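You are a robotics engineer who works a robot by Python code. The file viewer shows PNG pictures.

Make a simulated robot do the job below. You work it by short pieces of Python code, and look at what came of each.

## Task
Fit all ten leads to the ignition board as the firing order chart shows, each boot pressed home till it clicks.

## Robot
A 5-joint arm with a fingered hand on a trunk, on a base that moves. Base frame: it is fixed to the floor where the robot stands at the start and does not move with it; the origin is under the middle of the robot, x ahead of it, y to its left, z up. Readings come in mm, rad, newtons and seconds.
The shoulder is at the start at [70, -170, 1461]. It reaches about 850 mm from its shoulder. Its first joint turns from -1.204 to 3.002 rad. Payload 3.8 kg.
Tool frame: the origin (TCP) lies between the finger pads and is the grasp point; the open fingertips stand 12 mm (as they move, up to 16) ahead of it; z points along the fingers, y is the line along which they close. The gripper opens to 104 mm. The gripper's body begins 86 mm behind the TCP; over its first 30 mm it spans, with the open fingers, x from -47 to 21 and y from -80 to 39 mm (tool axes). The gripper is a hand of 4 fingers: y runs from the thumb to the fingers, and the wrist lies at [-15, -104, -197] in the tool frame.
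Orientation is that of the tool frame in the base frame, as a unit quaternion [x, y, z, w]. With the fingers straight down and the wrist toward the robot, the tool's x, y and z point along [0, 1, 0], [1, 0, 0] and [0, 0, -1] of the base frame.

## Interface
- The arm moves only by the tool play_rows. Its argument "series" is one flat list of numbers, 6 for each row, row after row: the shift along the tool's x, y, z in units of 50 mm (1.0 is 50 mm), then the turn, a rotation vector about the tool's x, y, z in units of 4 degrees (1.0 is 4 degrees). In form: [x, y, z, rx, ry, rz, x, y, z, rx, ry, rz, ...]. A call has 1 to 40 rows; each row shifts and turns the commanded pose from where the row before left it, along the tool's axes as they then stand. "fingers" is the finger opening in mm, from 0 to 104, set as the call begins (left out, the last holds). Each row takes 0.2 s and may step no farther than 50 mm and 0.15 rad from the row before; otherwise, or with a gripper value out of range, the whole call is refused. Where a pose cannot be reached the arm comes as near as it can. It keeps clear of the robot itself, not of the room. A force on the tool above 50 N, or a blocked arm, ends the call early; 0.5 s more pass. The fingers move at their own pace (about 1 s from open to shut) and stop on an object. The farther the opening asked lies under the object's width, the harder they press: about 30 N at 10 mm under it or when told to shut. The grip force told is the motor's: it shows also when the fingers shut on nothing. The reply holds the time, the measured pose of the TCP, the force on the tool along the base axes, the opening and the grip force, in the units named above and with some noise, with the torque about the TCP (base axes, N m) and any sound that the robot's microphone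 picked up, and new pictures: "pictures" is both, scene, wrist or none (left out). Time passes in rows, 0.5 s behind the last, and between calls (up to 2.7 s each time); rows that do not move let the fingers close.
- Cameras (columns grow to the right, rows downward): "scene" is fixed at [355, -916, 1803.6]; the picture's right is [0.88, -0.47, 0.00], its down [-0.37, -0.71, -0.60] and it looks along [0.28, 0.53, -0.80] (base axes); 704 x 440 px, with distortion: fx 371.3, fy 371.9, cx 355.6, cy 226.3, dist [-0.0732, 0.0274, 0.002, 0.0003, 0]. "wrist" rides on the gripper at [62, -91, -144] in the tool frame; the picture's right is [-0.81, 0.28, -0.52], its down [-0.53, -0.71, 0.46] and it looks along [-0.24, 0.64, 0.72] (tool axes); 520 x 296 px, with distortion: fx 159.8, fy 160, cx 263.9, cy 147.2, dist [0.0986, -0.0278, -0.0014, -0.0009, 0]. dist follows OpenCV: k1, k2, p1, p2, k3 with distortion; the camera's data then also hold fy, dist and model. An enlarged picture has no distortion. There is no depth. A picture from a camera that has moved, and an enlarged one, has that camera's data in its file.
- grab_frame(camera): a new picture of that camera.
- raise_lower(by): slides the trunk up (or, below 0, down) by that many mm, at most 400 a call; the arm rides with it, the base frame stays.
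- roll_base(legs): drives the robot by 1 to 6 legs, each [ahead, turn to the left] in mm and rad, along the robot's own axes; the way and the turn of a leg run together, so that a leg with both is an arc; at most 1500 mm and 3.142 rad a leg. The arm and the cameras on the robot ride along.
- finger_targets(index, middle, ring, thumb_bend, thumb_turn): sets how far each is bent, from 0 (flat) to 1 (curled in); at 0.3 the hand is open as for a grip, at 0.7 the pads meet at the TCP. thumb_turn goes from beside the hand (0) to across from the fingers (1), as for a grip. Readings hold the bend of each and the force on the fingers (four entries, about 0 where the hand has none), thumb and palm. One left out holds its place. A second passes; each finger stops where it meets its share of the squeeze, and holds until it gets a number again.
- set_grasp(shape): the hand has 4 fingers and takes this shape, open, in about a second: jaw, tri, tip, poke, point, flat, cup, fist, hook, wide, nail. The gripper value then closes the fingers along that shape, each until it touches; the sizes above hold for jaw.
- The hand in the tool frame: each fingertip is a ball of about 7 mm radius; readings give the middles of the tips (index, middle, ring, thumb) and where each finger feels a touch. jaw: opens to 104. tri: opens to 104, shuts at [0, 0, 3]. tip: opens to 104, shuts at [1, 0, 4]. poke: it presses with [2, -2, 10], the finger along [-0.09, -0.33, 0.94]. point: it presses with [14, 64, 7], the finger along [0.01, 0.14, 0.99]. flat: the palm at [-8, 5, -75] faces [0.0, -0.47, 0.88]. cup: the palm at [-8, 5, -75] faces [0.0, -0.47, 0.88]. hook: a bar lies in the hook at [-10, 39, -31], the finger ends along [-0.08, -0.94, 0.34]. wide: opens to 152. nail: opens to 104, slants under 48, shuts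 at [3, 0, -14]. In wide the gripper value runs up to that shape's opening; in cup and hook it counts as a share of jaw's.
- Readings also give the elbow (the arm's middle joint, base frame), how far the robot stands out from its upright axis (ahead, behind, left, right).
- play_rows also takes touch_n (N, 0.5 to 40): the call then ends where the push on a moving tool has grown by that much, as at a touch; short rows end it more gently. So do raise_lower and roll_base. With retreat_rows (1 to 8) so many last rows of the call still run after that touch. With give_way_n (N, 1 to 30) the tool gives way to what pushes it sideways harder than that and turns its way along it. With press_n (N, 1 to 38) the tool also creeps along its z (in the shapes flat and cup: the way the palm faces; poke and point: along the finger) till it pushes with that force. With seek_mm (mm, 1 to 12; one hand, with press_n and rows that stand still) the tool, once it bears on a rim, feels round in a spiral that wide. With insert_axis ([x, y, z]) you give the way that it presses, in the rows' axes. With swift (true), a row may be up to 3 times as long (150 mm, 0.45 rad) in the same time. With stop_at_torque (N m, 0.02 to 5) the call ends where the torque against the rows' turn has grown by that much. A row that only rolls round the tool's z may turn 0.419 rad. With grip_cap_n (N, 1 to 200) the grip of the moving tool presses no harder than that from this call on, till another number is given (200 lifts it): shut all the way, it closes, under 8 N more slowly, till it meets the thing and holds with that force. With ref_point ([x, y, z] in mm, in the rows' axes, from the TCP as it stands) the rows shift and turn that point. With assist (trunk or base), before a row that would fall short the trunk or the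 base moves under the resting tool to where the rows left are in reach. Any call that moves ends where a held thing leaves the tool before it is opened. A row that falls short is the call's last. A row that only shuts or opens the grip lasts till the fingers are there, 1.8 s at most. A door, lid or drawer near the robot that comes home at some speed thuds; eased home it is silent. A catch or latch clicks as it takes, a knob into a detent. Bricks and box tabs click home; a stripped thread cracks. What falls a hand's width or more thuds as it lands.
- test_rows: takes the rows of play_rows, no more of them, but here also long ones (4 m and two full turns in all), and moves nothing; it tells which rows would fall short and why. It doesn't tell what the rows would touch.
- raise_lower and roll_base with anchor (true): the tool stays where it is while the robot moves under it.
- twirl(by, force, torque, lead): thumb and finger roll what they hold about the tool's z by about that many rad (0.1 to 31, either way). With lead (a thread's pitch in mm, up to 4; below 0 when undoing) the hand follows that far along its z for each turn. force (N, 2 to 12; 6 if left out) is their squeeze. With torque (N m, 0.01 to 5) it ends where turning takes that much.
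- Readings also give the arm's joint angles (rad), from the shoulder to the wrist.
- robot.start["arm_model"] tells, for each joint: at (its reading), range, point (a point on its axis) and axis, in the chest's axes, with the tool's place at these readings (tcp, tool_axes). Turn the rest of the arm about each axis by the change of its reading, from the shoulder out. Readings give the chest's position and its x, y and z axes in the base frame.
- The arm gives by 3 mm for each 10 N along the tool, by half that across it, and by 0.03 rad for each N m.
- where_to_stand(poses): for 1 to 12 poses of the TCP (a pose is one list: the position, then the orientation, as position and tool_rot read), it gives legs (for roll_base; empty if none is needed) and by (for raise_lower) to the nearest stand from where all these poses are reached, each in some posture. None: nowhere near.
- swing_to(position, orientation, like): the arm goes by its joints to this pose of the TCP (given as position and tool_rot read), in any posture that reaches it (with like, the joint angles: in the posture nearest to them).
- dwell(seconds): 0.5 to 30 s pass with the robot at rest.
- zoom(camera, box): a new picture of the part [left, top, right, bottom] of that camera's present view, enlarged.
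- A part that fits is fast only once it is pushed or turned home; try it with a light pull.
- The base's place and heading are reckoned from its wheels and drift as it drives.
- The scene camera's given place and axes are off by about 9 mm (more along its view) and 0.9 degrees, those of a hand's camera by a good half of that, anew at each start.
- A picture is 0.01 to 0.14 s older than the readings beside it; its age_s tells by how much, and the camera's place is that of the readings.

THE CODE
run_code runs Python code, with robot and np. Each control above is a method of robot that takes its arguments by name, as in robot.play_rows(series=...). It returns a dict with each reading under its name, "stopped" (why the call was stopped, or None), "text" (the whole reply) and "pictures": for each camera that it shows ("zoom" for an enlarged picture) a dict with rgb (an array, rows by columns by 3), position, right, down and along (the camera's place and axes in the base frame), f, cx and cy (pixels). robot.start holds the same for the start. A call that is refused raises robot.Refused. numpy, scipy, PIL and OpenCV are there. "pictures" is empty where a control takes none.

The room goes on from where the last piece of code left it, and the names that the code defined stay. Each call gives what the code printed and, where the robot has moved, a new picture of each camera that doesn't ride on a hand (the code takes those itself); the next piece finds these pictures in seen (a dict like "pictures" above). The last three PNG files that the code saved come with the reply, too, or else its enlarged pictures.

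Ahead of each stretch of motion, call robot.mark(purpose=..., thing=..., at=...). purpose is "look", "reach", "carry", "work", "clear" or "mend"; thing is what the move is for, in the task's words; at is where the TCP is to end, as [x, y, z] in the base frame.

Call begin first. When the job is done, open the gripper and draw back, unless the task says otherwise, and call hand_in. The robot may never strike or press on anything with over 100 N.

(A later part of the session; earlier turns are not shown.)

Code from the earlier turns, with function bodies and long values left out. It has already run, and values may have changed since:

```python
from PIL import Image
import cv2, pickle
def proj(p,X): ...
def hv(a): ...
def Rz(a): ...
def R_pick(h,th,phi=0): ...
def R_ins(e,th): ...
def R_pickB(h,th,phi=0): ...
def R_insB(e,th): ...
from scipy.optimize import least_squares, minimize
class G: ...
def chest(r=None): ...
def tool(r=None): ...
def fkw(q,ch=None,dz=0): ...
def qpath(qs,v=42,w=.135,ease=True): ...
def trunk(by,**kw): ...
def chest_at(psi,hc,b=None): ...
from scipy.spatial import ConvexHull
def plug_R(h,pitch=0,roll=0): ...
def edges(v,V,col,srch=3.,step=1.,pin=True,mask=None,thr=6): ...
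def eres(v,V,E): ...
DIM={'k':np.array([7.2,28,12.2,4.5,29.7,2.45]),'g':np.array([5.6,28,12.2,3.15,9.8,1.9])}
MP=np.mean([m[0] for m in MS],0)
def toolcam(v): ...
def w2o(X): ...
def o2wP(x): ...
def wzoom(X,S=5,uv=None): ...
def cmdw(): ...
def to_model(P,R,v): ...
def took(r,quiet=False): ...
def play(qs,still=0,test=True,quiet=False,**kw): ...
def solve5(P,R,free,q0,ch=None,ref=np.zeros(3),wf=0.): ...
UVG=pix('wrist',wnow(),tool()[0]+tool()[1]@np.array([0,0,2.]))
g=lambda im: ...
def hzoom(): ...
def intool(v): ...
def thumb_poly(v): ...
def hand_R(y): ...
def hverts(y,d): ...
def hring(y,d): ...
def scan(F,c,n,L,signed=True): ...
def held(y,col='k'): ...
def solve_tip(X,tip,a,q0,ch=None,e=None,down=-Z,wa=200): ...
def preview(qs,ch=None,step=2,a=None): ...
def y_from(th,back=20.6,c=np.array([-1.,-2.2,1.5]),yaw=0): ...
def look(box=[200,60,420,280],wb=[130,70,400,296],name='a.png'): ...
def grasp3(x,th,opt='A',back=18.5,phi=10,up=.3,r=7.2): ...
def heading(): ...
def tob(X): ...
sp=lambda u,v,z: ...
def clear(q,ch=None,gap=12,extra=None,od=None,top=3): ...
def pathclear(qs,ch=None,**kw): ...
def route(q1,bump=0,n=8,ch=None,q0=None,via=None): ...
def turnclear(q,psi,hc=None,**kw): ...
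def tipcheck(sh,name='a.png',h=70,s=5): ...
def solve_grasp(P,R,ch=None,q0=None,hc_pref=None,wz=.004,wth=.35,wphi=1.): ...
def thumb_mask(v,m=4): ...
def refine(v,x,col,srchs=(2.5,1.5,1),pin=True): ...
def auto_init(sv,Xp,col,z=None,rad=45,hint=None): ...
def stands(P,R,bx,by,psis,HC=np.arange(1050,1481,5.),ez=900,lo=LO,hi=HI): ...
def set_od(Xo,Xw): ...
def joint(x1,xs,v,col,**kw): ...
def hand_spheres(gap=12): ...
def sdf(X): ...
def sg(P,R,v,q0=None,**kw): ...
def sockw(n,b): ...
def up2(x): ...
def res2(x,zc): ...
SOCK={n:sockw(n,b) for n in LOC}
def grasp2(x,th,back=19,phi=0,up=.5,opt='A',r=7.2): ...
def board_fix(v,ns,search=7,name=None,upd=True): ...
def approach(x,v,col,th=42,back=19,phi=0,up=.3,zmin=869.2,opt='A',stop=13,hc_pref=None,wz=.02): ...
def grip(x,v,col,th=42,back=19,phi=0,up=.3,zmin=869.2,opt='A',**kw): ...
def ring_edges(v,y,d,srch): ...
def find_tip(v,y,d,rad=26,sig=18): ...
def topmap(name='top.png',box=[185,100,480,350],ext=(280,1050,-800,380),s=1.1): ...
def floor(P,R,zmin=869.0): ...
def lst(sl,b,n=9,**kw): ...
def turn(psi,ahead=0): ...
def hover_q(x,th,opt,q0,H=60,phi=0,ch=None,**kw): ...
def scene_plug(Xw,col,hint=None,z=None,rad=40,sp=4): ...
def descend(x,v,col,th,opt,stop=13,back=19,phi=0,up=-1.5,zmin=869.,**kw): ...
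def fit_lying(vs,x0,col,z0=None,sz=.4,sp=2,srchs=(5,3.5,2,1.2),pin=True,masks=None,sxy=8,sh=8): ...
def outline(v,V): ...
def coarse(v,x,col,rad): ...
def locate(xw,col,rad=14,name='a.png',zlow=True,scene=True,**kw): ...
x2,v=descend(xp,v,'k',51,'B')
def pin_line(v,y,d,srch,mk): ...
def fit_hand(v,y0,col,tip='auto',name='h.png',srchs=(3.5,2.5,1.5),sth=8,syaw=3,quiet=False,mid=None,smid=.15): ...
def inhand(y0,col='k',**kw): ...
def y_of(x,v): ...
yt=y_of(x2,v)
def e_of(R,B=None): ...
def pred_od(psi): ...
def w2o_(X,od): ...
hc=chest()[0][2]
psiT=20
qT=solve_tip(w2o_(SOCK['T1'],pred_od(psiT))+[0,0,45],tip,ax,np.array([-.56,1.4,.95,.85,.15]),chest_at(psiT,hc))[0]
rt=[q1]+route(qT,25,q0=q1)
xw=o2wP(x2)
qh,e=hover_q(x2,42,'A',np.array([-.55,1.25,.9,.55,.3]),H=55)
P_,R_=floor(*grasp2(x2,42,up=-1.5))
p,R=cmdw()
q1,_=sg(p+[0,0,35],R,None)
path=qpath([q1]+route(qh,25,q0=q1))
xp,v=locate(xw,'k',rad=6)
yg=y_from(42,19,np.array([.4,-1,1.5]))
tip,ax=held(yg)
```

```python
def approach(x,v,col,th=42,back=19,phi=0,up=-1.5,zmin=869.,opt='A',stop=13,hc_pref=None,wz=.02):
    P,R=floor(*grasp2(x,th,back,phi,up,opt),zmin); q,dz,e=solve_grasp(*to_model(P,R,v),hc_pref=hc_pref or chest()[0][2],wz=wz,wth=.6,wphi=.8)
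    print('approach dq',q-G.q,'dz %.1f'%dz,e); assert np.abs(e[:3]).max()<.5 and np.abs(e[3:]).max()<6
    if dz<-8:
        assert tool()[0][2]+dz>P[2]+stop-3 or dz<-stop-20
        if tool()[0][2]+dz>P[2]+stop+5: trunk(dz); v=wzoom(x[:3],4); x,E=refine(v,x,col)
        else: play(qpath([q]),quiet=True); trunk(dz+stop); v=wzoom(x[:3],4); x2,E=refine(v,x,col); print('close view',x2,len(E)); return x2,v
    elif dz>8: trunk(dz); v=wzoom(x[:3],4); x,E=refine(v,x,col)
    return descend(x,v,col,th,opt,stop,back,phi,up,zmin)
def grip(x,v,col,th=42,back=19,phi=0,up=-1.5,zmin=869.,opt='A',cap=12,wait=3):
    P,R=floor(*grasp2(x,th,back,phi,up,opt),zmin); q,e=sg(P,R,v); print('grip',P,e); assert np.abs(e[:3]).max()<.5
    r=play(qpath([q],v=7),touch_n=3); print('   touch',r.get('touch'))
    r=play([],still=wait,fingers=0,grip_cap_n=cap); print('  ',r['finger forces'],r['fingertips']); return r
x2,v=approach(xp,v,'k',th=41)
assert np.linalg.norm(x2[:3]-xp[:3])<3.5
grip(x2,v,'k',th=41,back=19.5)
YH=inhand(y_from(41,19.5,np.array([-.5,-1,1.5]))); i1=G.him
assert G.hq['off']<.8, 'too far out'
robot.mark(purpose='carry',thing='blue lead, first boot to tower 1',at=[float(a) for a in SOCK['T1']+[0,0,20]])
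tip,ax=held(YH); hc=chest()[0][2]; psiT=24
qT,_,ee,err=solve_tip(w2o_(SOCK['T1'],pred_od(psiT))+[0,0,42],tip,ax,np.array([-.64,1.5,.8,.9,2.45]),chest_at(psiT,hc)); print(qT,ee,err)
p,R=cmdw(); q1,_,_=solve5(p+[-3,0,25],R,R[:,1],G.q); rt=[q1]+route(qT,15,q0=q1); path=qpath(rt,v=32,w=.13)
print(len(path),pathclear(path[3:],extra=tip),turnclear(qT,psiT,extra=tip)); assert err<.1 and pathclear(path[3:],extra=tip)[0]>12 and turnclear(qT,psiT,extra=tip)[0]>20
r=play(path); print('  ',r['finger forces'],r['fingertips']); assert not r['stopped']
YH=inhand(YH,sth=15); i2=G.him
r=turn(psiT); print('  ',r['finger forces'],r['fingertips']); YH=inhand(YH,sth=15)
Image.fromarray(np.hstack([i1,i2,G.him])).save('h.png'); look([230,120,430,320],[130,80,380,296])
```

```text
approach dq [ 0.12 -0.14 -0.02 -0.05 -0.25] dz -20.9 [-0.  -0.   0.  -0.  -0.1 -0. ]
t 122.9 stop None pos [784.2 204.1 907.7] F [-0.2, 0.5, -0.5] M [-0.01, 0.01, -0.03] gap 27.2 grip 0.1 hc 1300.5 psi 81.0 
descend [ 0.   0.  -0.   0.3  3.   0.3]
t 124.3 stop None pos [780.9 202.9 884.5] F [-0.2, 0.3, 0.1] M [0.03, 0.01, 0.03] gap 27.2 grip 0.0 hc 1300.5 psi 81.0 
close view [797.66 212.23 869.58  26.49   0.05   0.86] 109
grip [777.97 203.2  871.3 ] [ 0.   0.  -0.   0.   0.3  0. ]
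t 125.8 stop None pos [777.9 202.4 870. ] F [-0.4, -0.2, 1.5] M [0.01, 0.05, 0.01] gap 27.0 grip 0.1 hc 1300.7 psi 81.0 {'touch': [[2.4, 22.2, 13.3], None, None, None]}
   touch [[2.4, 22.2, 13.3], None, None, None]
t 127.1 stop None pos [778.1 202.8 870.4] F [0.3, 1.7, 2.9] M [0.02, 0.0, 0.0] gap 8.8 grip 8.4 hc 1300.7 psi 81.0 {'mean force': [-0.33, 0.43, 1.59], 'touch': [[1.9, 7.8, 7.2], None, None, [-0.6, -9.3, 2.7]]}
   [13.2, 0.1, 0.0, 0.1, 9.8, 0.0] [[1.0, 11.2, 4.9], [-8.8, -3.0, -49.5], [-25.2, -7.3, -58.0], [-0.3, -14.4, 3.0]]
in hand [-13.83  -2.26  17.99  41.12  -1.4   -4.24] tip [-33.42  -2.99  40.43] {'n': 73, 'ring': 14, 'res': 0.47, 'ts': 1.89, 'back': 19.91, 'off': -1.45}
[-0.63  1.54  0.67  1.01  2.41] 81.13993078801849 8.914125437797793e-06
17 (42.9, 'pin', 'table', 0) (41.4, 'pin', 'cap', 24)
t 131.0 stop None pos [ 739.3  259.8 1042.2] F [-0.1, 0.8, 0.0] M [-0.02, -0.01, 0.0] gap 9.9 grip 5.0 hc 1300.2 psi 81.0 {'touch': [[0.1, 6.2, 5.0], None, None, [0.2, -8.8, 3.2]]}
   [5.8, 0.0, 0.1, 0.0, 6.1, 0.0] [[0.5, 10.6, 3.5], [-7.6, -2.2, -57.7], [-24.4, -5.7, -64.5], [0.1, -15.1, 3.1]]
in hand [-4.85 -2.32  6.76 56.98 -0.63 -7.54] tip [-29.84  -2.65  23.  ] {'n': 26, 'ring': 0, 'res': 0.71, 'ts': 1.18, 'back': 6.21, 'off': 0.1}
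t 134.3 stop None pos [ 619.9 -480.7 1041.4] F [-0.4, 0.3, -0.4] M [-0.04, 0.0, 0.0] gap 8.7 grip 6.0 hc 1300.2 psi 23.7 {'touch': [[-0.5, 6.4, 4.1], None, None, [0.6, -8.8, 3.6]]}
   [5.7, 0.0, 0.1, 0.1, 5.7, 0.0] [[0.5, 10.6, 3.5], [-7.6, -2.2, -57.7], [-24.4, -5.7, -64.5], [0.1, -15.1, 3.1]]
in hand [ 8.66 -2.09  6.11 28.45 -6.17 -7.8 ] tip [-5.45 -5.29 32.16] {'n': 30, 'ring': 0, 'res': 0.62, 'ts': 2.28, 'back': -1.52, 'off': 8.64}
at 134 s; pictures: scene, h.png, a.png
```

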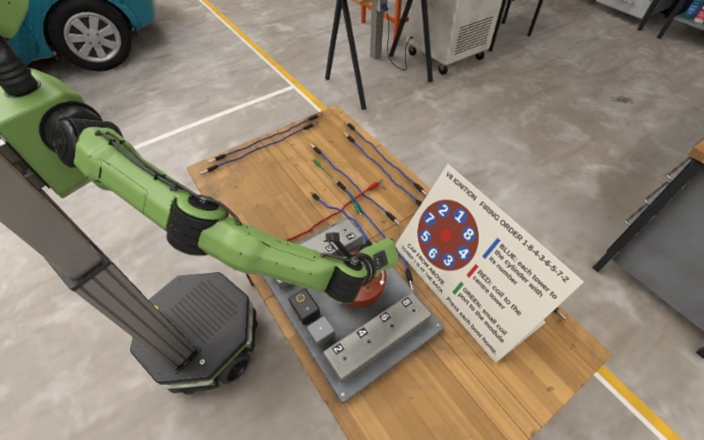

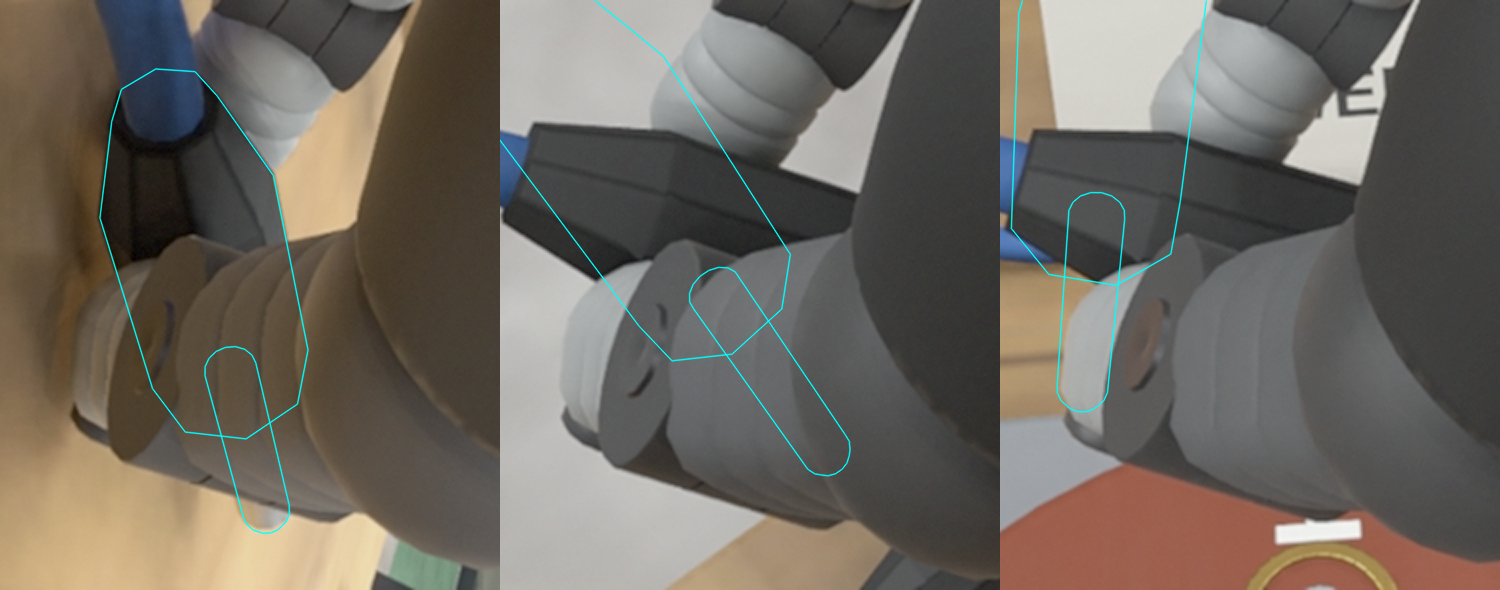

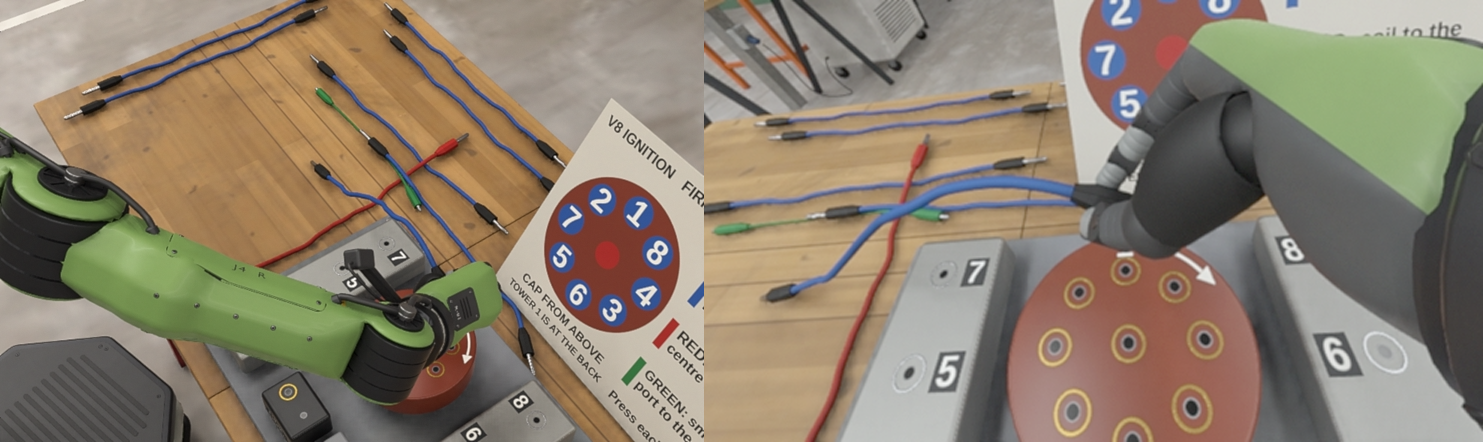

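```python
import inspect, types
names=[k for k,v in globals().items() if isinstance(v,types.FunctionType)]
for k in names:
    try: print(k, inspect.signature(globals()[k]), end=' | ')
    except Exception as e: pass
print()
print(G.last['text'])
r=robot.grab_frame(camera='wrist'); from PIL import Image
im=r['pictures']['wrist']['rgb']; Image.fromarray(im).resize((1040,592)).save('w.png')
r=robot.grab_frame(camera='scene'); im=r['pictures']['scene']['rgb']; Image.fromarray(im).resize((1408,880)).save('s.png')
```

```text
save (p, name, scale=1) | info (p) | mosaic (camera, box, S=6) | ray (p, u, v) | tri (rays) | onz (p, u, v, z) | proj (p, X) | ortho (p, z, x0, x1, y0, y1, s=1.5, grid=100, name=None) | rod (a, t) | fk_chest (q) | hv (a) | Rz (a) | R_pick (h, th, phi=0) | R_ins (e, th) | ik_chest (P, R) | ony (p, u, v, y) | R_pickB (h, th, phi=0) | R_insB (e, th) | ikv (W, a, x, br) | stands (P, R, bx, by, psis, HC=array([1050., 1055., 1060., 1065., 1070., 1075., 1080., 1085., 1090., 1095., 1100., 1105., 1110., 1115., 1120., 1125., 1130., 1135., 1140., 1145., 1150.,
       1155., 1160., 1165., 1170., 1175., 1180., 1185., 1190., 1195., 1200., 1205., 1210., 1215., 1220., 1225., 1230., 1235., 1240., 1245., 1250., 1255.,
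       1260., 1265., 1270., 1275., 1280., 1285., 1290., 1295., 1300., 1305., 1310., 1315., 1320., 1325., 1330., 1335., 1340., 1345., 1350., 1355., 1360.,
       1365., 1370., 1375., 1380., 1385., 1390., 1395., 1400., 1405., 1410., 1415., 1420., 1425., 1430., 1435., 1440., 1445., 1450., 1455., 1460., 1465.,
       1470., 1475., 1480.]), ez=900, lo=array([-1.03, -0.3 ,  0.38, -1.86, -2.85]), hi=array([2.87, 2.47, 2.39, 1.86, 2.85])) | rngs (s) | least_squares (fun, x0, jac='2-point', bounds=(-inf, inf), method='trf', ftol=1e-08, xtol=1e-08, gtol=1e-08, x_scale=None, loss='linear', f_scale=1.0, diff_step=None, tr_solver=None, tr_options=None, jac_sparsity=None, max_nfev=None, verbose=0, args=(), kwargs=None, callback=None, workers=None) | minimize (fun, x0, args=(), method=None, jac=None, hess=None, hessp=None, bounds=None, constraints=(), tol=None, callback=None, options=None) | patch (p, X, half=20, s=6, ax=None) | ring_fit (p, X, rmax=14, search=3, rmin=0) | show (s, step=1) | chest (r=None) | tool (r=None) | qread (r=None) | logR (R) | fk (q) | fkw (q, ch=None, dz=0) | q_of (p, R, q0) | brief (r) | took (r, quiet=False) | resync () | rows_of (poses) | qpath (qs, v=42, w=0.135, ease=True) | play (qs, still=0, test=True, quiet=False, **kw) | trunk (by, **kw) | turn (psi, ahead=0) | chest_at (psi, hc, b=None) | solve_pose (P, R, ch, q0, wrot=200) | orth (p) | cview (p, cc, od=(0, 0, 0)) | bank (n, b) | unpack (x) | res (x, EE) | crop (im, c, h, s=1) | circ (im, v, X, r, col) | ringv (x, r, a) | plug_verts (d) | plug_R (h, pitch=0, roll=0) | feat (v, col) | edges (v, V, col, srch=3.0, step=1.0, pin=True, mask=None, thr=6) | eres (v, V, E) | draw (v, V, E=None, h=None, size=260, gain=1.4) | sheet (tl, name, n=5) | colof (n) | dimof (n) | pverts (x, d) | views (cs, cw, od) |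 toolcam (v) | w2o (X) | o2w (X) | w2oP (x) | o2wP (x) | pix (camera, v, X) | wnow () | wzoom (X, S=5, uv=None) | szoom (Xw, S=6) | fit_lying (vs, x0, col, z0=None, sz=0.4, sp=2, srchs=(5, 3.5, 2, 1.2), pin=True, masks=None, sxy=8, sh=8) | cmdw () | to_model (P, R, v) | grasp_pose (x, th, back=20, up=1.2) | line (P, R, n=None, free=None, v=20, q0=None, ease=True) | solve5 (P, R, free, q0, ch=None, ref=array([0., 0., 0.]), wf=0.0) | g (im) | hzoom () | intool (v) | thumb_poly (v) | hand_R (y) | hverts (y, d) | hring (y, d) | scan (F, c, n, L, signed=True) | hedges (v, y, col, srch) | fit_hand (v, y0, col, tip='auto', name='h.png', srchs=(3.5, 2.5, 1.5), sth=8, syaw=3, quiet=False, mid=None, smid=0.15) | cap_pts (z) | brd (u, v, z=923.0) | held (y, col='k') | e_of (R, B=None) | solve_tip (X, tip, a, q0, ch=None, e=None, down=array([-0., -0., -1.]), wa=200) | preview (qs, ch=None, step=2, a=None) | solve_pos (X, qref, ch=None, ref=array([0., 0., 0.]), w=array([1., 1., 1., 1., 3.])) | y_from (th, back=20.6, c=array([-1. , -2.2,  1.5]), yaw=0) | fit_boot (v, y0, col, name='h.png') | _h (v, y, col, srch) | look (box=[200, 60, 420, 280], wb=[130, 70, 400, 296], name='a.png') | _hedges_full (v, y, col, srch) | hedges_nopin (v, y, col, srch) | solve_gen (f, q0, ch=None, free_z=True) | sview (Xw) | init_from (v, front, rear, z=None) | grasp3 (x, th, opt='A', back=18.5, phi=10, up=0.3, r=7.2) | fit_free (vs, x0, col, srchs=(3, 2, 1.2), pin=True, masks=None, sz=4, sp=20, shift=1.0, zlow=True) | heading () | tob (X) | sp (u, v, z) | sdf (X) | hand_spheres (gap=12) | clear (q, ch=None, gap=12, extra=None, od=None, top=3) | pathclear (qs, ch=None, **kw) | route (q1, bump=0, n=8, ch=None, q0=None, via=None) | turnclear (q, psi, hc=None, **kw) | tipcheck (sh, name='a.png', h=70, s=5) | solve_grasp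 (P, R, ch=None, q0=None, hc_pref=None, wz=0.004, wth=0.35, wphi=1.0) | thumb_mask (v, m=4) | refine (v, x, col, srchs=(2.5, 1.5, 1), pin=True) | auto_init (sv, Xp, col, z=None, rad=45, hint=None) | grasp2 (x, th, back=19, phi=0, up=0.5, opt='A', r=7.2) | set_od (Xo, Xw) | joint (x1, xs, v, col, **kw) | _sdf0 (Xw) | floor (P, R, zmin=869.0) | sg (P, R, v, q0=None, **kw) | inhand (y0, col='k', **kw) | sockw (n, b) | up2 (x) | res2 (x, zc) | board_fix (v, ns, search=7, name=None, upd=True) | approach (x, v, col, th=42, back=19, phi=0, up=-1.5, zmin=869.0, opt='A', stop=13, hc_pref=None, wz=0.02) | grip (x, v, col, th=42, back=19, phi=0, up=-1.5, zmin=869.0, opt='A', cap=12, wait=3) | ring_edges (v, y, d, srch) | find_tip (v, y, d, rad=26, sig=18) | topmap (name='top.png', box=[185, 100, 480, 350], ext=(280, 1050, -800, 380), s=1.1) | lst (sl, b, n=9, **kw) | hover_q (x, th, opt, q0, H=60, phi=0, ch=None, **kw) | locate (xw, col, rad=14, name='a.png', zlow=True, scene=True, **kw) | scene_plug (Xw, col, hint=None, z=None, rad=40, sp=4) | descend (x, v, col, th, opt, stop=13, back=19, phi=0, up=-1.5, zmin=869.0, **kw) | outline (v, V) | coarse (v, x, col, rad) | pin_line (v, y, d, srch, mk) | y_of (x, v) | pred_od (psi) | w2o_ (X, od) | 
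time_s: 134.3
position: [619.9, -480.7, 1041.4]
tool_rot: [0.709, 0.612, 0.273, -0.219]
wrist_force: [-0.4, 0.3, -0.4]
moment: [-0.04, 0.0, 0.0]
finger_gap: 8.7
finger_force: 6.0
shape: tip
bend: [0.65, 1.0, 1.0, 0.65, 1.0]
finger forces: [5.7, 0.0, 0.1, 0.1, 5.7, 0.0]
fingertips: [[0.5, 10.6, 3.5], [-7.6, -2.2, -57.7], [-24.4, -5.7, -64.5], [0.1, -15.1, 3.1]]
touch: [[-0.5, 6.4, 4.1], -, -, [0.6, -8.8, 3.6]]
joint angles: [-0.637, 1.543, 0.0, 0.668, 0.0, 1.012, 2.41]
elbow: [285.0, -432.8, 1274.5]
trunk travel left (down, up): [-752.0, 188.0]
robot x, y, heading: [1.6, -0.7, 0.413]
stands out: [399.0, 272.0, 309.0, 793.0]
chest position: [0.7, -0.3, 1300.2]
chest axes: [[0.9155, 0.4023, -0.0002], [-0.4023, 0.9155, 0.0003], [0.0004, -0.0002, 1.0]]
at 134 s; pictures: w.png, s.png
```

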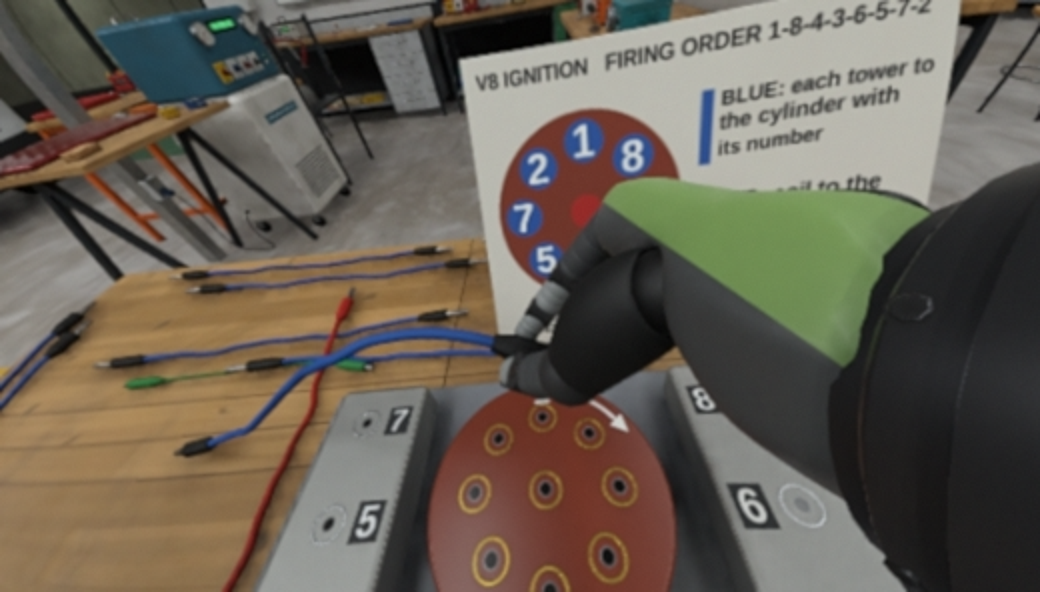

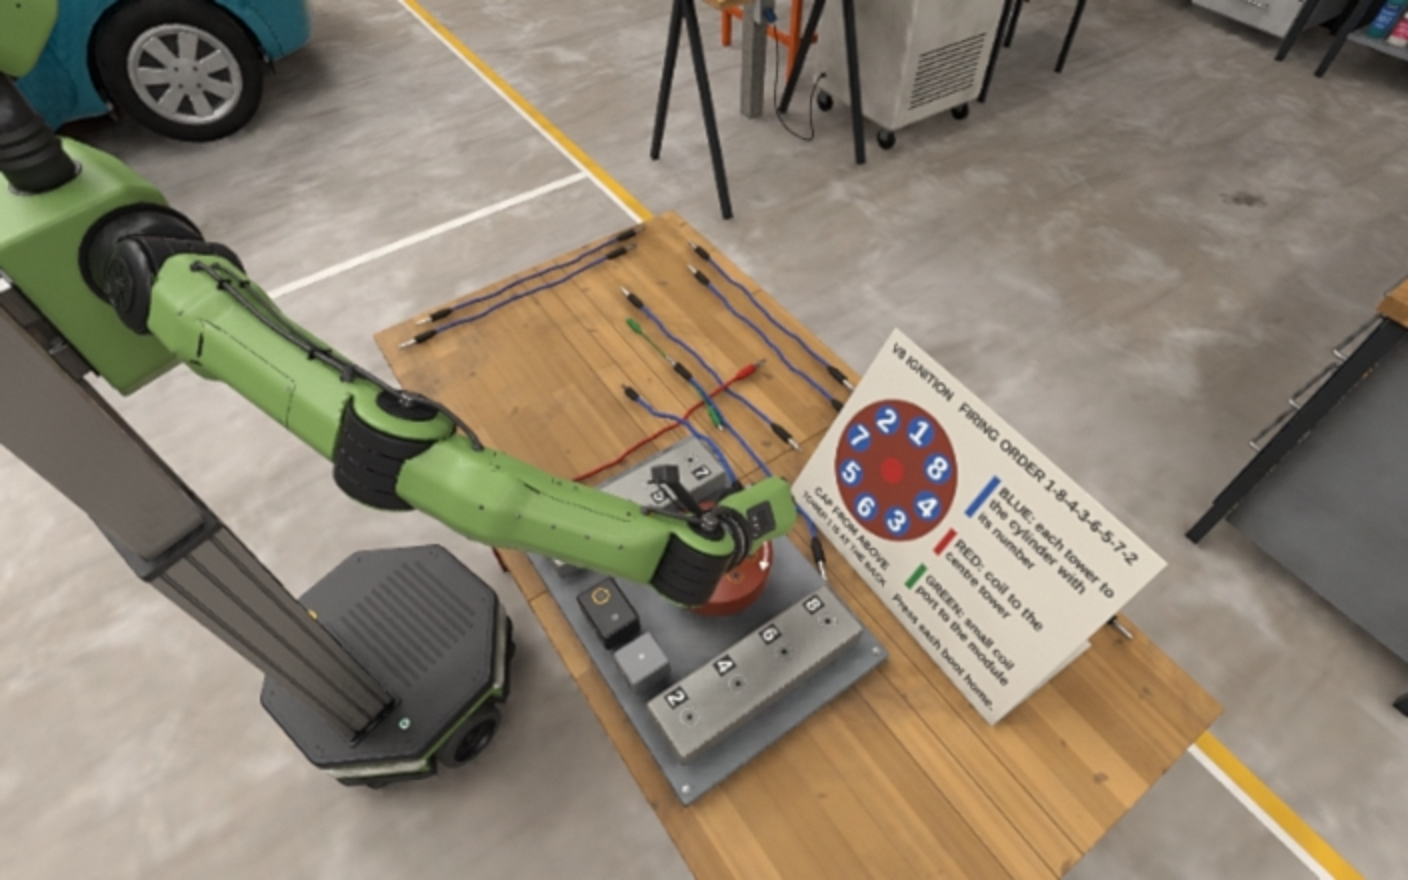

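```python
import time
for r in G.log:
    if r.get('shape')!='tip' or r['finger_force']>3:
        print(r['time_s'],r['shape'],r['finger_gap'],r['finger_force'],r['bend'],r['finger forces'],r['fingertips'])
```

```text
17.3 tip 10.0 9.8 [0.64, 0.93, 0.95, 0.64, 1.0] [2.3, 0.0, 0.1, 0.1, 1.2, 0.0] [[-0.3, 11.5, 5.3], [-9.0, -3.8, -46.6], [-24.9, -7.2, -55.1], [-0.3, -15.6, 2.8]]
19.2 tip 11.0 13.6 [0.67, 1.0, 1.0, 0.64, 1.0] [13.2, 0.0, 0.0, 0.1, 12.9, 0.1] [[1.5, 10.1, 3.6], [-9.0, -1.8, -58.5], [-25.8, -5.2, -65.2], [0.3, -14.5, 2.7]]
20.6 tip 11.0 13.4 [0.67, 1.0, 1.0, 0.64, 1.0] [13.2, 0.1, 0.1, 0.0, 12.9, 0.1] [[1.5, 10.1, 3.6], [-9.0, -1.8, -58.5], [-25.8, -5.2, -65.2], [0.3, -14.5, 2.7]]
25.6 tip 10.8 13.8 [0.67, 1.0, 1.0, 0.64, 1.0] [12.0, 0.0, 0.1, 0.1, 12.0, 0.0] [[1.5, 10.1, 3.6], [-9.0, -1.3, -59.4], [-25.3, -3.0, -65.6], [0.9, -13.9, 2.3]]
41.8 tip 10.9 13.2 [0.67, 1.0, 1.0, 0.64, 1.0] [11.0, 0.0, 0.0, 0.1, 11.6, 0.0] [[2.2, 9.9, 3.6], [-9.0, -1.3, -59.4], [-25.2, -4.0, -66.0], [1.7, -12.3, 2.2]]
48.7 tip 1.9 21.3 [0.71, 1.0, 1.0, 0.68, 1.0] [6.9, 0.7, 0.0, 0.0, 2.4, 0.1] [[2.6, 2.4, 3.7], [-8.0, -1.6, -59.4], [-25.2, -4.0, -66.0], [-0.4, -6.8, 1.4]]
52.1 tip 0.5 13.9 [0.71, 1.0, 1.0, 0.68, 1.0] [7.1, 0.0, 0.0, 0.0, 3.7, 0.0] [[2.9, 1.6, 3.0], [-8.0, -1.6, -59.4], [-25.2, -4.0, -66.0], [-0.1, -8.2, 2.0]]
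56.8 tri 94.3 0.0 [0.31, 0.33, 0.95, 0.35, 0.98] [0.0, 0.0, 0.1, 0.0, 0.0, 0.0] [[8.5, 57.2, 3.0], [-9.3, 55.0, 4.9], [-25.6, -6.9, -54.9], [0.3, -58.8, 1.1]]
67.3 tri 30.5 0.1 [0.58, 0.58, 0.95, 0.58, 1.0] [0.0, 0.0, 0.0, 0.0, 0.0, 0.0] [[8.5, 23.1, 4.1], [-9.5, 22.9, 3.1], [-25.1, -6.5, -56.2], [-0.4, -24.8, 3.2]]
69.7 tri 30.5 0.0 [0.58, 0.58, 0.95, 0.58, 1.0] [0.0, 0.0, 0.1, 0.1, 0.1, 0.1] [[8.5, 23.1, 4.1], [-9.5, 22.9, 3.1], [-25.1, -6.5, -56.2], [-0.4, -24.8, 3.2]]
70.9 tri 30.5 0.0 [0.58, 0.58, 0.95, 0.58, 1.0] [0.0, 0.1, 0.0, 0.0, 0.0, 0.1] [[8.5, 23.1, 4.1], [-9.5, 22.9, 3.1], [-25.1, -6.5, -56.2], [-0.4, -24.8, 3.2]]
71.8 tri 30.5 0.1 [0.58, 0.58, 0.95, 0.58, 1.0] [0.0, 0.0, 0.0, 0.1, 0.0, 0.0] [[8.5, 23.1, 4.1], [-9.5, 22.9, 3.1], [-25.1, -6.5, -56.2], [-0.4, -24.8, 3.2]]
73.1 tri 30.5 0.0 [0.58, 0.58, 0.95, 0.58, 1.0] [0.0, 0.1, 0.0, 0.0, 1.0, 0.1] [[8.5, 23.1, 4.1], [-9.5, 22.9, 3.1], [-25.1, -6.5, -56.2], [-1.8, -24.2, 2.8]]
75.0 tri 7.1 29.6 [0.67, 0.71, 0.99, 0.7, 1.0] [12.0, 0.0, 0.1, 0.0, 0.0, 0.0] [[5.4, 12.4, 3.1], [-8.8, 5.9, 0.6], [-24.3, -7.3, -60.8], [-4.0, -1.8, 0.1]]
77.8 tri 30.2 0.1 [0.58, 0.57, 0.95, 0.59, 1.0] [0.0, 0.0, 0.0, 0.1, 0.0, 0.0] [[9.6, 23.3, 4.2], [-8.9, 22.6, 4.1], [-24.4, -7.1, -54.9], [0.4, -24.4, 3.0]]
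88.1 tip 12.6 13.4 [0.68, 1.0, 1.0, 0.65, 1.0] [9.7, 0.0, 0.0, 0.1, 9.1, 0.0] [[1.0, 9.6, 2.7], [-8.6, -2.1, -59.2], [-25.2, -3.4, -66.1], [-0.2, -10.7, 2.0]]
89.5 tip 8.9 14.0 [0.67, 1.0, 1.0, 0.67, 1.0] [10.0, 0.0, 0.0, 0.0, 9.4, 0.1] [[3.2, 10.0, 4.5], [-8.6, -2.1, -59.2], [-25.2, -3.4, -66.1], [-0.2, -10.7, 2.0]]
93.2 tip 0.0 12.2 [0.68, 0.93, 0.95, 0.7, 1.0] [0.0, 0.0, 0.1, 0.0, 0.0, 0.0] [[1.2, 6.2, 4.4], [-9.0, -3.7, -48.2], [-25.4, -7.0, -55.7], [0.0, -7.1, 2.5]]
94.6 tip 0.0 30.3 [0.77, 0.99, 1.0, 0.79, 1.0] [0.1, 0.0, 0.0, 0.1, 0.1, 0.0] [[4.9, -14.9, -5.2], [-8.8, 0.3, -56.3], [-24.2, -5.6, -64.6], [-6.1, 11.0, -5.2]]
102.8 tip 8.9 29.8 [0.68, 0.98, 1.0, 0.64, 1.0] [26.3, 0.1, 0.0, 0.0, 26.4, 0.0] [[0.5, 8.8, 2.8], [-8.6, -3.6, -55.4], [-25.4, -6.9, -63.5], [0.5, -13.0, 2.2]]
107.0 tip 0.1 4.3 [0.66, 0.93, 0.95, 0.7, 1.0] [0.1, 0.0, 0.0, 0.0, 0.0, 0.1] [[0.9, 6.2, 4.4], [-8.6, -4.7, -46.6], [-25.1, -7.5, -56.2], [-0.3, -8.0, 3.3]]
110.9 tip 0.1 30.0 [0.72, 0.93, 0.95, 0.7, 1.0] [0.1, 0.0, 0.0, 0.0, 0.0, 0.1] [[2.5, -4.9, 0.6], [-9.1, -3.5, -48.6], [-25.1, -7.5, -56.2], [-7.2, 1.9, 0.1]]
127.1 tip 8.8 8.4 [0.65, 0.95, 0.97, 0.65, 1.0] [13.2, 0.1, 0.0, 0.1, 9.8, 0.0] [[1.0, 11.2, 4.9], [-8.8, -3.0, -49.5], [-25.2, -7.3, -58.0], [-0.3, -14.4, 3.0]]
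131.0 tip 9.9 5.0 [0.65, 1.0, 1.0, 0.64, 1.0] [5.8, 0.0, 0.1, 0.0, 6.1, 0.0] [[0.5, 10.6, 3.5], [-7.6, -2.2, -57.7], [-24.4, -5.7, -64.5], [0.1, -15.1, 3.1]]
134.3 tip 8.7 6.0 [0.65, 1.0, 1.0, 0.65, 1.0] [5.7, 0.0, 0.1, 0.1, 5.7, 0.0] [[0.5, 10.6, 3.5], [-7.6, -2.2, -57.7], [-24.4, -5.7, -64.5], [0.1, -15.1, 3.1]]
at 134 s; pictures: none, as the robot has not moved
```

```python
v=wzoom(None,6,UVG+[0,0]); a=cv2.resize(g(v['rgb']),None,fx=2.4,fy=2.4,interpolation=cv2.INTER_CUBIC); Image.fromarray(a).save('a.png')
print(UVG)
import os; print(sorted(os.listdir('.')))
```

```text
[260.81 175.06]
['.link', '.mark', '.new', '.shown', 'S0.png', 'W0.png', 'W1.png', 'W2.png', 'a.png', 'b.png', 'board.png', 'c.png', 'chart.png', 'h.png', 'leads.png', 'now.json', 'pics', 'printed.txt', 's.png', 'top.png', 'w.png']
at 134 s; pictures: a.png
```

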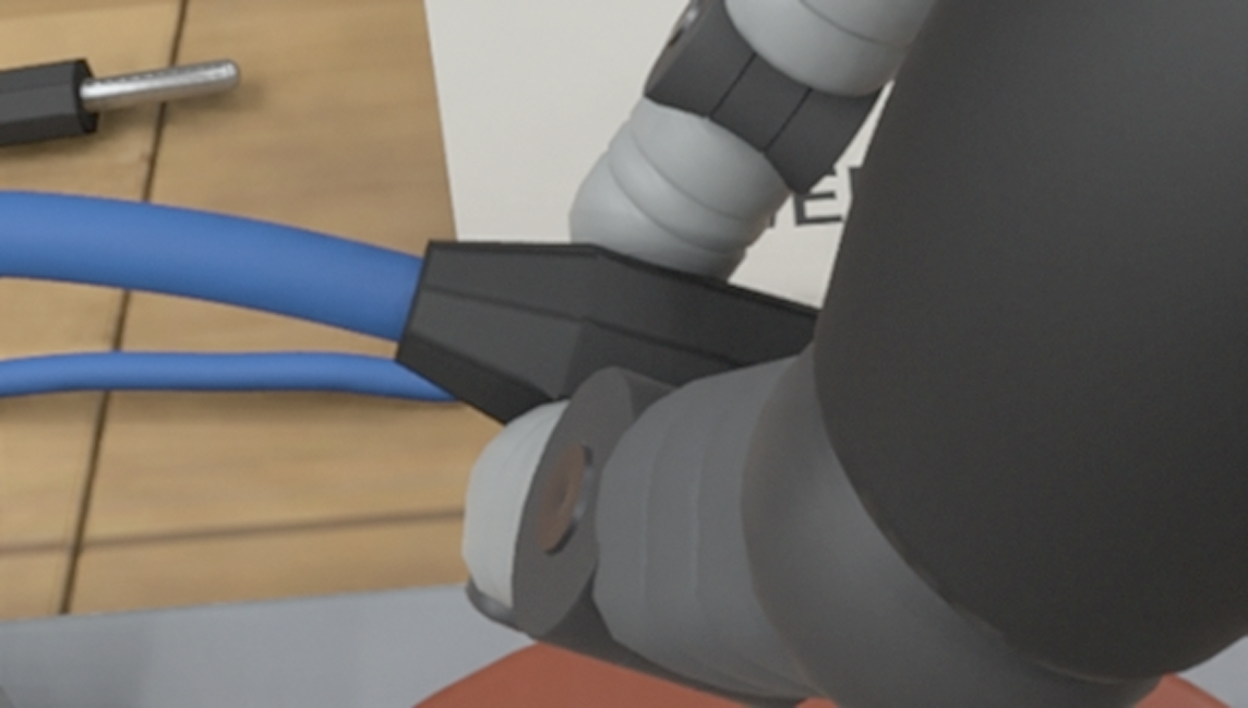

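```python
TP=np.array([0,-.5,3.5])
def pickP(x,th=84,back=16.5,opt='B'):
    R=R_pickB(x[3],th) if opt=='B' else R_pick(x[3],th); return np.asarray(x[:3])-back*hv(x[3])-R@TP,R
def insP(n,e,th=72,up=30,back=16.5):
    R=R_insB(e,th); return SOCK[n]+[0,0,up+back]-R@TP,R
def runs(vals,ok):
    out=[];s=None
    for v,o in list(zip(vals,ok))+[(None,False)]:
        if o and s is None: s=v
        if not o and s is not None: out.append((int(s),int(p))); s=None
        p=v
    return out
PS=np.arange(-100,131,5)
hs=np.arange(-180,180,15)
for b in [(0,0),(90,-100),(100,-480),(100,-800)]:
    print('base',b)
    for nm,X in [('B3free',(600,-120)),('B6L',(854,111)),('B1n',(363,230)),('Ltail',(450,-20)),('Rtail c8',(700,-930)),('Rtail c2',(500,-950))]:
        ok=[len(stands(*pickP([*X,870,h]),*b,PS))>0 for h in hs]; print('  pick',nm,runs(hs,ok))
    for n in ['c1','c7','c2','c8','T1','T6']:
        ok=[len(stands(*insP(n,e),*b,PS))>0 for e in hs]; print('  ins',n,runs(hs,ok))
```

```text
base (0, 0)
  pick B3free [(-180, -150), (-15, 165)]
  pick B6L [(30, 90)]
  pick B1n [(-180, -105), (45, 75), (135, 165)]
  pick Ltail [(-180, -135), (15, 60), (90, 165)]
  pick Rtail c8 []
  pick Rtail c2 []
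  ins c1 [(-45, 60)]
  ins c7 [(-135, 45)]
  ins c2 [(-165, -15)]
  ins c8 [(-120, -30)]
  ins T1 [(-150, 15)]
  ins T6 [(-150, 15)]
base (90, -100)
  pick B3free [(-180, -135), (15, 165)]
  pick B6L [(15, 90), (120, 165)]
  pick B1n [(-180, -75), (75, 105), (150, 150)]
  pick Ltail [(-180, -120), (30, 45), (120, 165)]
  pick Rtail c8 []
  pick Rtail c2 []
  ins c1 [(-60, -60), (-30, 90)]
  ins c7 [(-90, -90), (-45, -45), (-15, 75)]
  ins c2 [(-165, 15)]
  ins c8 [(-150, 15)]
  ins T1 [(-150, 45)]
  ins T6 [(-30, 45)]
base (100, -480)
  pick B3free [(-180, -90), (0, 165)]
  pick B6L []
  pick B1n [(-180, -120), (60, 150)]
  pick Ltail [(-180, -75), (15, 15), (60, 165)]
  pick Rtail c8 [(-45, 135)]
  pick Rtail c2 [(-180, -180), (-60, 165)]
  ins c1 [(30, 45), (75, 75), (105, 135)]
  ins c7 [(15, 120)]
  ins c2 [(-45, -45), (-15, 105)]
  ins c8 [(-90, -90), (-30, 75)]
  ins T1 [(15, 105)]
  ins T6 [(-15, 120)]
base (100, -800)
  pick B3free [(-180, -180), (75, 135)]
  pick B6L []
  pick B1n []
  pick Ltail [(90, 150)]
  pick Rtail c8 [(-180, -135), (-30, 165)]
  pick Rtail c2 [(-180, -150), (-15, 30), (75, 165)]
  ins c1 [(60, 150)]
  ins c7 [(-75, 105)]
  ins c2 [(0, 0), (30, 135)]
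  ins c8 [(-105, -105), (-60, -60), (15, 105)]
  ins T1 [(-90, -90), (-45, -30), (15, 15), (45, 120)]
  ins T6 [(45, 135)]
at 134 s; pictures: none, as the robot has not moved
```

```python
def insPA(n,e,th=72,up=30,back=18):
    R=R_ins(e,th); return SOCK[n]+[0,0,up+back]-R@TP,R
PS=np.arange(-60,96,4)
b=(1,0)
for h in (-110,-95,-80):
    print('pick A on cap h',h); lst(stands(*pickP([585,-525,955,h],84,18,'A'),*b,PS),b,n=7)
for e in (20,40,55,70):
    print('ins A T1 e',e); lst(stands(*insPA('T1',e),*b,PS),b,n=7)
print(tool()[1])
```

```text
pick A on cap h -110
   psi -32 hc 1051 [ 1.43 -0.06  0.68 -1.46 -0.19] [ 270. -343. 1036.] [(10.2, 'idxDIP', 'cap'), (12.0, 'thIP', 'cap')]
   psi 52 hc 1458 [-1.03  1.08  0.7   0.13  2.12] [ 340. -330. 1355.] [(10.3, 'idxDIP', 'cap'), (12.1, 'thIP', 'cap')]
   psi 56 hc 1463 [-0.99  1.    0.56  0.21  2.09] [ 342. -311. 1342.] [(10.3, 'idxDIP', 'cap'), (12.1, 'thIP', 'cap')]
   psi 60 hc 1461 [-0.94  0.94  0.4   0.31  2.08] [ 346. -289. 1322.] [(10.3, 'idxDIP', 'cap'), (12.1, 'thIP', 'cap')]
pick A on cap h -95
   psi 32 hc 1413 [-1.01  1.43  1.04  0.08  1.91] [ 315. -402. 1371.] [(10.7, 'idxDIP', 'cap'), (12.5, 'thIP', 'cap')]
   psi 36 hc 1429 [-0.98  1.33  0.95  0.13  1.86] [ 314. -392. 1366.] [(10.4, 'idxDIP', 'cap'), (12.2, 'thIP', 'cap')]
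   psi 40 hc 1444 [-0.94  1.23  0.85  0.18  1.82] [ 315. -378. 1359.] [(10.4, 'idxDIP', 'cap'), (12.1, 'thIP', 'cap')]
   psi 44 hc 1456 [-0.9   1.14  0.73  0.25  1.78] [ 318. -360. 1348.] [(10.3, 'idxDIP', 'cap'), (12.1, 'thIP', 'cap')]
   psi 48 hc 1465 [-0.86  1.07  0.58  0.34  1.75] [ 324. -342. 1344.] [(10.3, 'idxDIP', 'cap'), (12.1, 'thIP', 'cap')]
   psi 52 hc 1467 [-0.82  1.    0.42  0.44  1.73] [ 332. -318. 1325.] [(10.4, 'idxDIP', 'cap'), (12.2, 'thIP', 'cap')]
pick A on cap h -80
   psi -4 hc 1150 [-0.85  2.39  1.23  0.43  2.13] [ 248. -420. 1291.] [(10.2, 'idxDIP', 'cap'), (12.0, 'thIP', 'cap')]
   psi 0 hc 1203 [-0.9   2.26  1.26  0.34  2.06] [ 258. -431. 1316.] [(10.2, 'idxDIP', 'cap'), (12.0, 'thIP', 'cap')]
   psi 4 hc 1243 [-0.93  2.14  1.26  0.29  1.99] [ 265. -438. 1330.] [(10.2, 'idxDIP', 'cap'), (12.0, 'thIP', 'cap')]
   psi 8 hc 1275 [-0.95  2.02  1.25  0.25  1.93] [ 273. -441. 1337.] [(10.2, 'idxDIP', 'cap'), (12.0, 'thIP', 'cap')]
   psi 12 hc 1303 [-0.96  1.91  1.22  0.24  1.87] [ 275. -444. 1344.] [(10.3, 'idxDIP', 'cap'), (12.1, 'thIP', 'cap')]
   psi 16 hc 1328 [-0.97  1.79  1.19  0.23  1.82] [ 277. -443. 1346.] [(10.3, 'idxDIP', 'cap'), (12.1, 'thIP', 'cap')]
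   psi 20 hc 1351 [-0.96  1.68  1.14  0.24  1.76] [ 283. -437. 1347.] [(10.4, 'idxDIP', 'cap'), (12.2, 'thIP', 'cap')]
   psi 28 hc 1391 [-0.94  1.47  1.01  0.29  1.66] [ 295. -418. 1351.] [(10.7, 'idxDIP', 'cap'), (12.4, 'thIP', 'cap')]
   psi 32 hc 1409 [-0.92  1.37  0.92  0.34  1.62] [ 301. -407. 1353.] [(10.4, 'idxDIP', 'cap'), (12.2, 'thIP', 'cap')]
   psi 36 hc 1424 [-0.9   1.28  0.82  0.39  1.58] [ 305. -393. 1348.] [(10.3, 'idxDIP', 'cap'), (12.1, 'thIP', 'cap')]
   psi 40 hc 1437 [-0.87  1.2   0.7   0.46  1.55] [ 309. -376. 1337.] [(10.4, 'idxDIP', 'cap'), (12.1, 'thIP', 'cap')]
   psi 44 hc 1445 [-0.84  1.12  0.56  0.54  1.52] [ 317. -359. 1332.] [(10.3, 'idxDIP', 'cap'), (12.1, 'thIP', 'cap')]
   psi 48 hc 1446 [-0.81  1.06  0.41  0.64  1.51] [ 327. -335. 1313.] [(10.4, 'idxDIP', 'cap'), (12.2, 'thIP', 'cap')]
ins A T1 e 20
   psi 0 hc 1319 [ 0.11  0.73  1.41 -0.32  2.13] [ 127. -397. 1071.] [(26.8, 'ringD', 'cap'), (30.9, 'palm', 'cap')]
   psi 0 hc 1053 [-0.41  2.    1.81 -0.58 -2.8 ] [ 153. -479. 1170.] [(26.7, 'ringD', 'cap'), (30.9, 'palm', 'cap')]
   psi 4 hc 1218 [-0.06  1.1   1.67 -0.53  2.54] [ 123. -466. 1065.] [(26.8, 'ringD', 'cap'), (30.9, 'palm', 'cap')]
ins A T1 e 40
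   psi 8 hc 1251 [-0.21  1.22  1.35  0.1   2.62] [ 143. -473. 1132.] [(26.8, 'ringD', 'cap'), (30.9, 'palm', 'cap')]
   psi 12 hc 1348 [-0.14  1.    1.06  0.31  2.42] [ 167. -433. 1167.] [(26.8, 'ringD', 'cap'), (30.9, 'palm', 'cap')]
   psi 16 hc 1408 [-0.06  0.9   0.75  0.51  2.32] [ 203. -396. 1197.] [(26.8, 'ringD', 'cap'), (30.9, 'palm', 'cap')]
   psi 20 hc 1436 [0.02 0.86 0.46 0.7  2.28] [ 243. -367. 1216.] [(26.8, 'ringD', 'cap'), (30.9, 'palm', 'cap')]
ins A T1 e 55
   psi 12 hc 1222 [-0.27  1.34  1.09  0.56  2.7 ] [ 182. -474. 1143.] [(26.8, 'ringD', 'cap'), (30.9, 'palm', 'cap')]
   psi 16 hc 1282 [-0.25  1.22  0.92  0.67  2.59] [ 202. -451. 1163.] [(26.8, 'ringD', 'cap'), (31.0, 'palm', 'cap')]
   psi 20 hc 1323 [-0.22  1.13  0.72  0.79  2.52] [ 226. -427. 1180.] [(26.8, 'ringD', 'cap'), (31.0, 'palm', 'cap')]
   psi 24 hc 1348 [-0.18  1.08  0.5   0.92  2.49] [ 253. -403. 1188.] [(26.8, 'ringD', 'cap'), (31.0, 'palm', 'cap')]
ins A T1 e 70
   psi 20 hc 1177 [-0.28  1.42  0.66  1.1   2.75] [ 253. -446. 1124.] [(26.8, 'ringD', 'cap'), (31.7, 'palm', 'cap')]
   psi 24 hc 1209 [-0.28  1.35  0.5   1.2   2.69] [ 274. -428. 1134.] [(26.9, 'ringD', 'cap'), (31.7, 'palm', 'cap')]
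[[ 0.1   0.99  0.12]
 [ 0.75 -0.15  0.64]
 [ 0.66  0.02 -0.75]]
at 134 s; pictures: none, as the robot has not moved
```

```python
Xl=w2o([594,-523,956.6]); P,R=pickP([*Xl,-86],88,20,'A')
q,dz,e=solve_grasp(P,R,q0=np.array([-.98,1.6,1.1,.2,1.8]),hc_pref=1370,wz=.01); print(q,dz,e)
ch=chest_at(heading(),chest()[0][2]+dz)
qs=qpath(route(q,bump=12,ch=ch),v=30); preview(qs,ch); print(pathclear(qs,ch), len(qs))
```

```text
[-0.97  1.6   1.08  0.26  1.86] 67.56698732698327 [-0.  0.  0. -0. -0.  0.]
  tcp [ 618. -482. 1101.] wrist [ 493. -600. 1244.] cam [ 518. -509. 1251.] elbow [ 287. -430. 1344.] pin [-0.   -0.05 -1.  ]
  tcp [ 610. -489. 1060.] wrist [ 496. -584. 1227.] cam [ 514. -493. 1215.] elbow [ 290. -429. 1348.] pin [-0.01 -0.26 -0.97]
  tcp [ 601. -496. 1011.] wrist [ 494. -559. 1198.] cam [ 506. -471. 1165.] elbow [ 292. -428. 1350.] pin [ 0.   -0.47 -0.88]
  tcp [ 590. -502.  969.] wrist [ 486. -527. 1166.] cam [ 495. -448. 1115.] elbow [ 293. -427. 1350.] pin [ 0.02 -0.64 -0.76]
  tcp [ 587. -503.  960.] wrist [ 483. -518. 1158.] cam [ 491. -442. 1103.] elbow [ 293. -427. 1350.] pin [ 0.02 -0.68 -0.73]
(2.4, 'idxtip', 'cap', 7) 8
at 134 s; pictures: none, as the robot has not moved
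```

```python
robot.mark(purpose='mend',thing='blue lead for tower 1 (rest it on the cap to grip it anew)',at=[float(a) for a in P.round()])
trunk(dz)
qs=qpath(route(q,bump=12),v=30); r=play(qs)
print(r['finger forces'],r['fingertips'])
look(box=[280,190,460,330],wb=[130,90,400,290])
```

```text
t 135.7 stop None pos [ 619.9 -480.2 1108.5] F [0.2, -0.6, -0.3] M [-0.06, 0.04, 0.02] gap 8.7 grip 6.0 hc 1365.9 psi 23.8 {'touch': [[-0.3, 6.7, 4.5], None, None, [0.8, -8.9, 3.8]]}
t 138.0 stop None pos [ 585.4 -501.5  958.3] F [0.2, 0.3, 0.2] M [0.01, 0.0, 0.02] gap 6.6 grip 5.1 hc 1368.2 psi 23.8 {'touch': [[0.1, 7.1, 5.3], None, None, [1.0, -9.7, 3.4]]}
[5.6, 0.0, 0.0, 0.0, 5.3, 0.1] [[1.6, 11.6, 4.9], [-7.6, -2.2, -57.7], [-24.2, -3.6, -64.8], [0.4, -13.8, 3.3]]
at 138 s; pictures: scene, a.png
```

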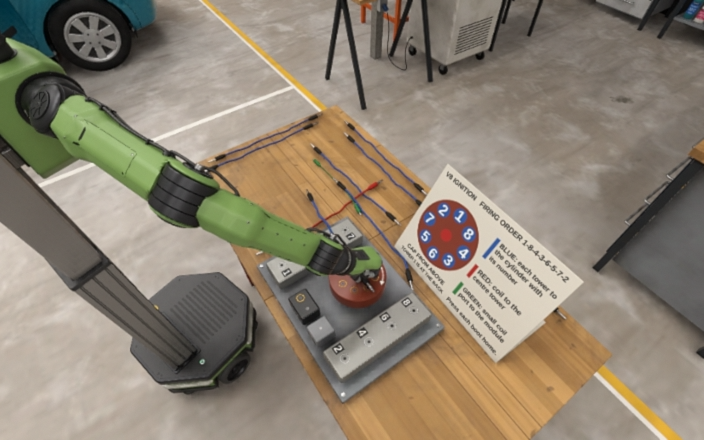

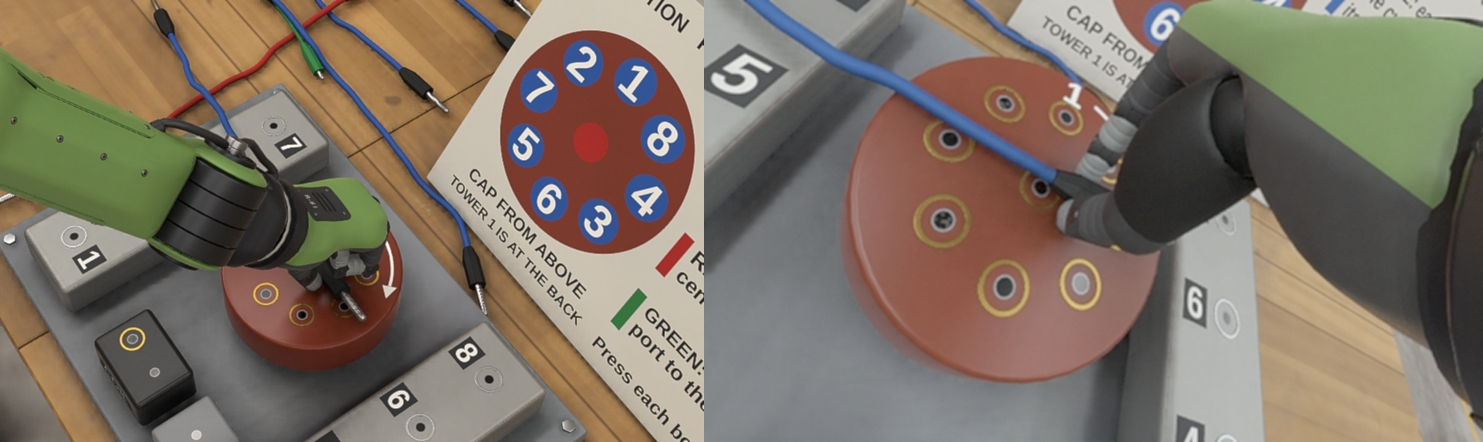

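```python
v=wzoom(w2o(SOCK['T5']),6); Image.fromarray(cv2.resize(g(v['rgb']),None,fx=2,fy=2,interpolation=cv2.INTER_CUBIC)).save('b.png')
p0,R0_=cmdw()
robot.mark(purpose='mend',thing='blue lead for tower 1 (let go and change to three fingers)',at=[float(a) for a in (p0+[0,0,28]).round()])
q1,e=sg(p0+[0,0,28],R0_,None); print(e)
r=play([G.q]+qpath([q1],v=14),fingers=30,grip_cap_n=200)
r=took(robot.set_grasp(shape='tri')); print(r['fingertips'])
look(box=[310,230,430,320],wb=[130,90,400,290])
```

```text
[ 0.1 -0.1 -0.1  0.4  8.2 -2.5]
t 140.2 stop None pos [ 586.3 -505.1  988.4] F [-0.5, 0.2, -0.6] M [0.0, 0.0, -0.03] gap 31.0 grip 0.1 hc 1368.3 psi 23.8 
t 141.1 stop None pos [ 586.2 -504.9  988.2] F [-0.2, 0.1, -0.3] M [0.04, -0.03, 0.0] gap 96.1 grip 0.1 hc 1368.3 psi 23.8 
[[7.3, 57.2, 3.0], [-8.4, 54.3, 3.9], [-25.3, -6.6, -55.1], [0.3, -59.5, 1.8]]
at 141 s; pictures: scene, b.png, a.png
```

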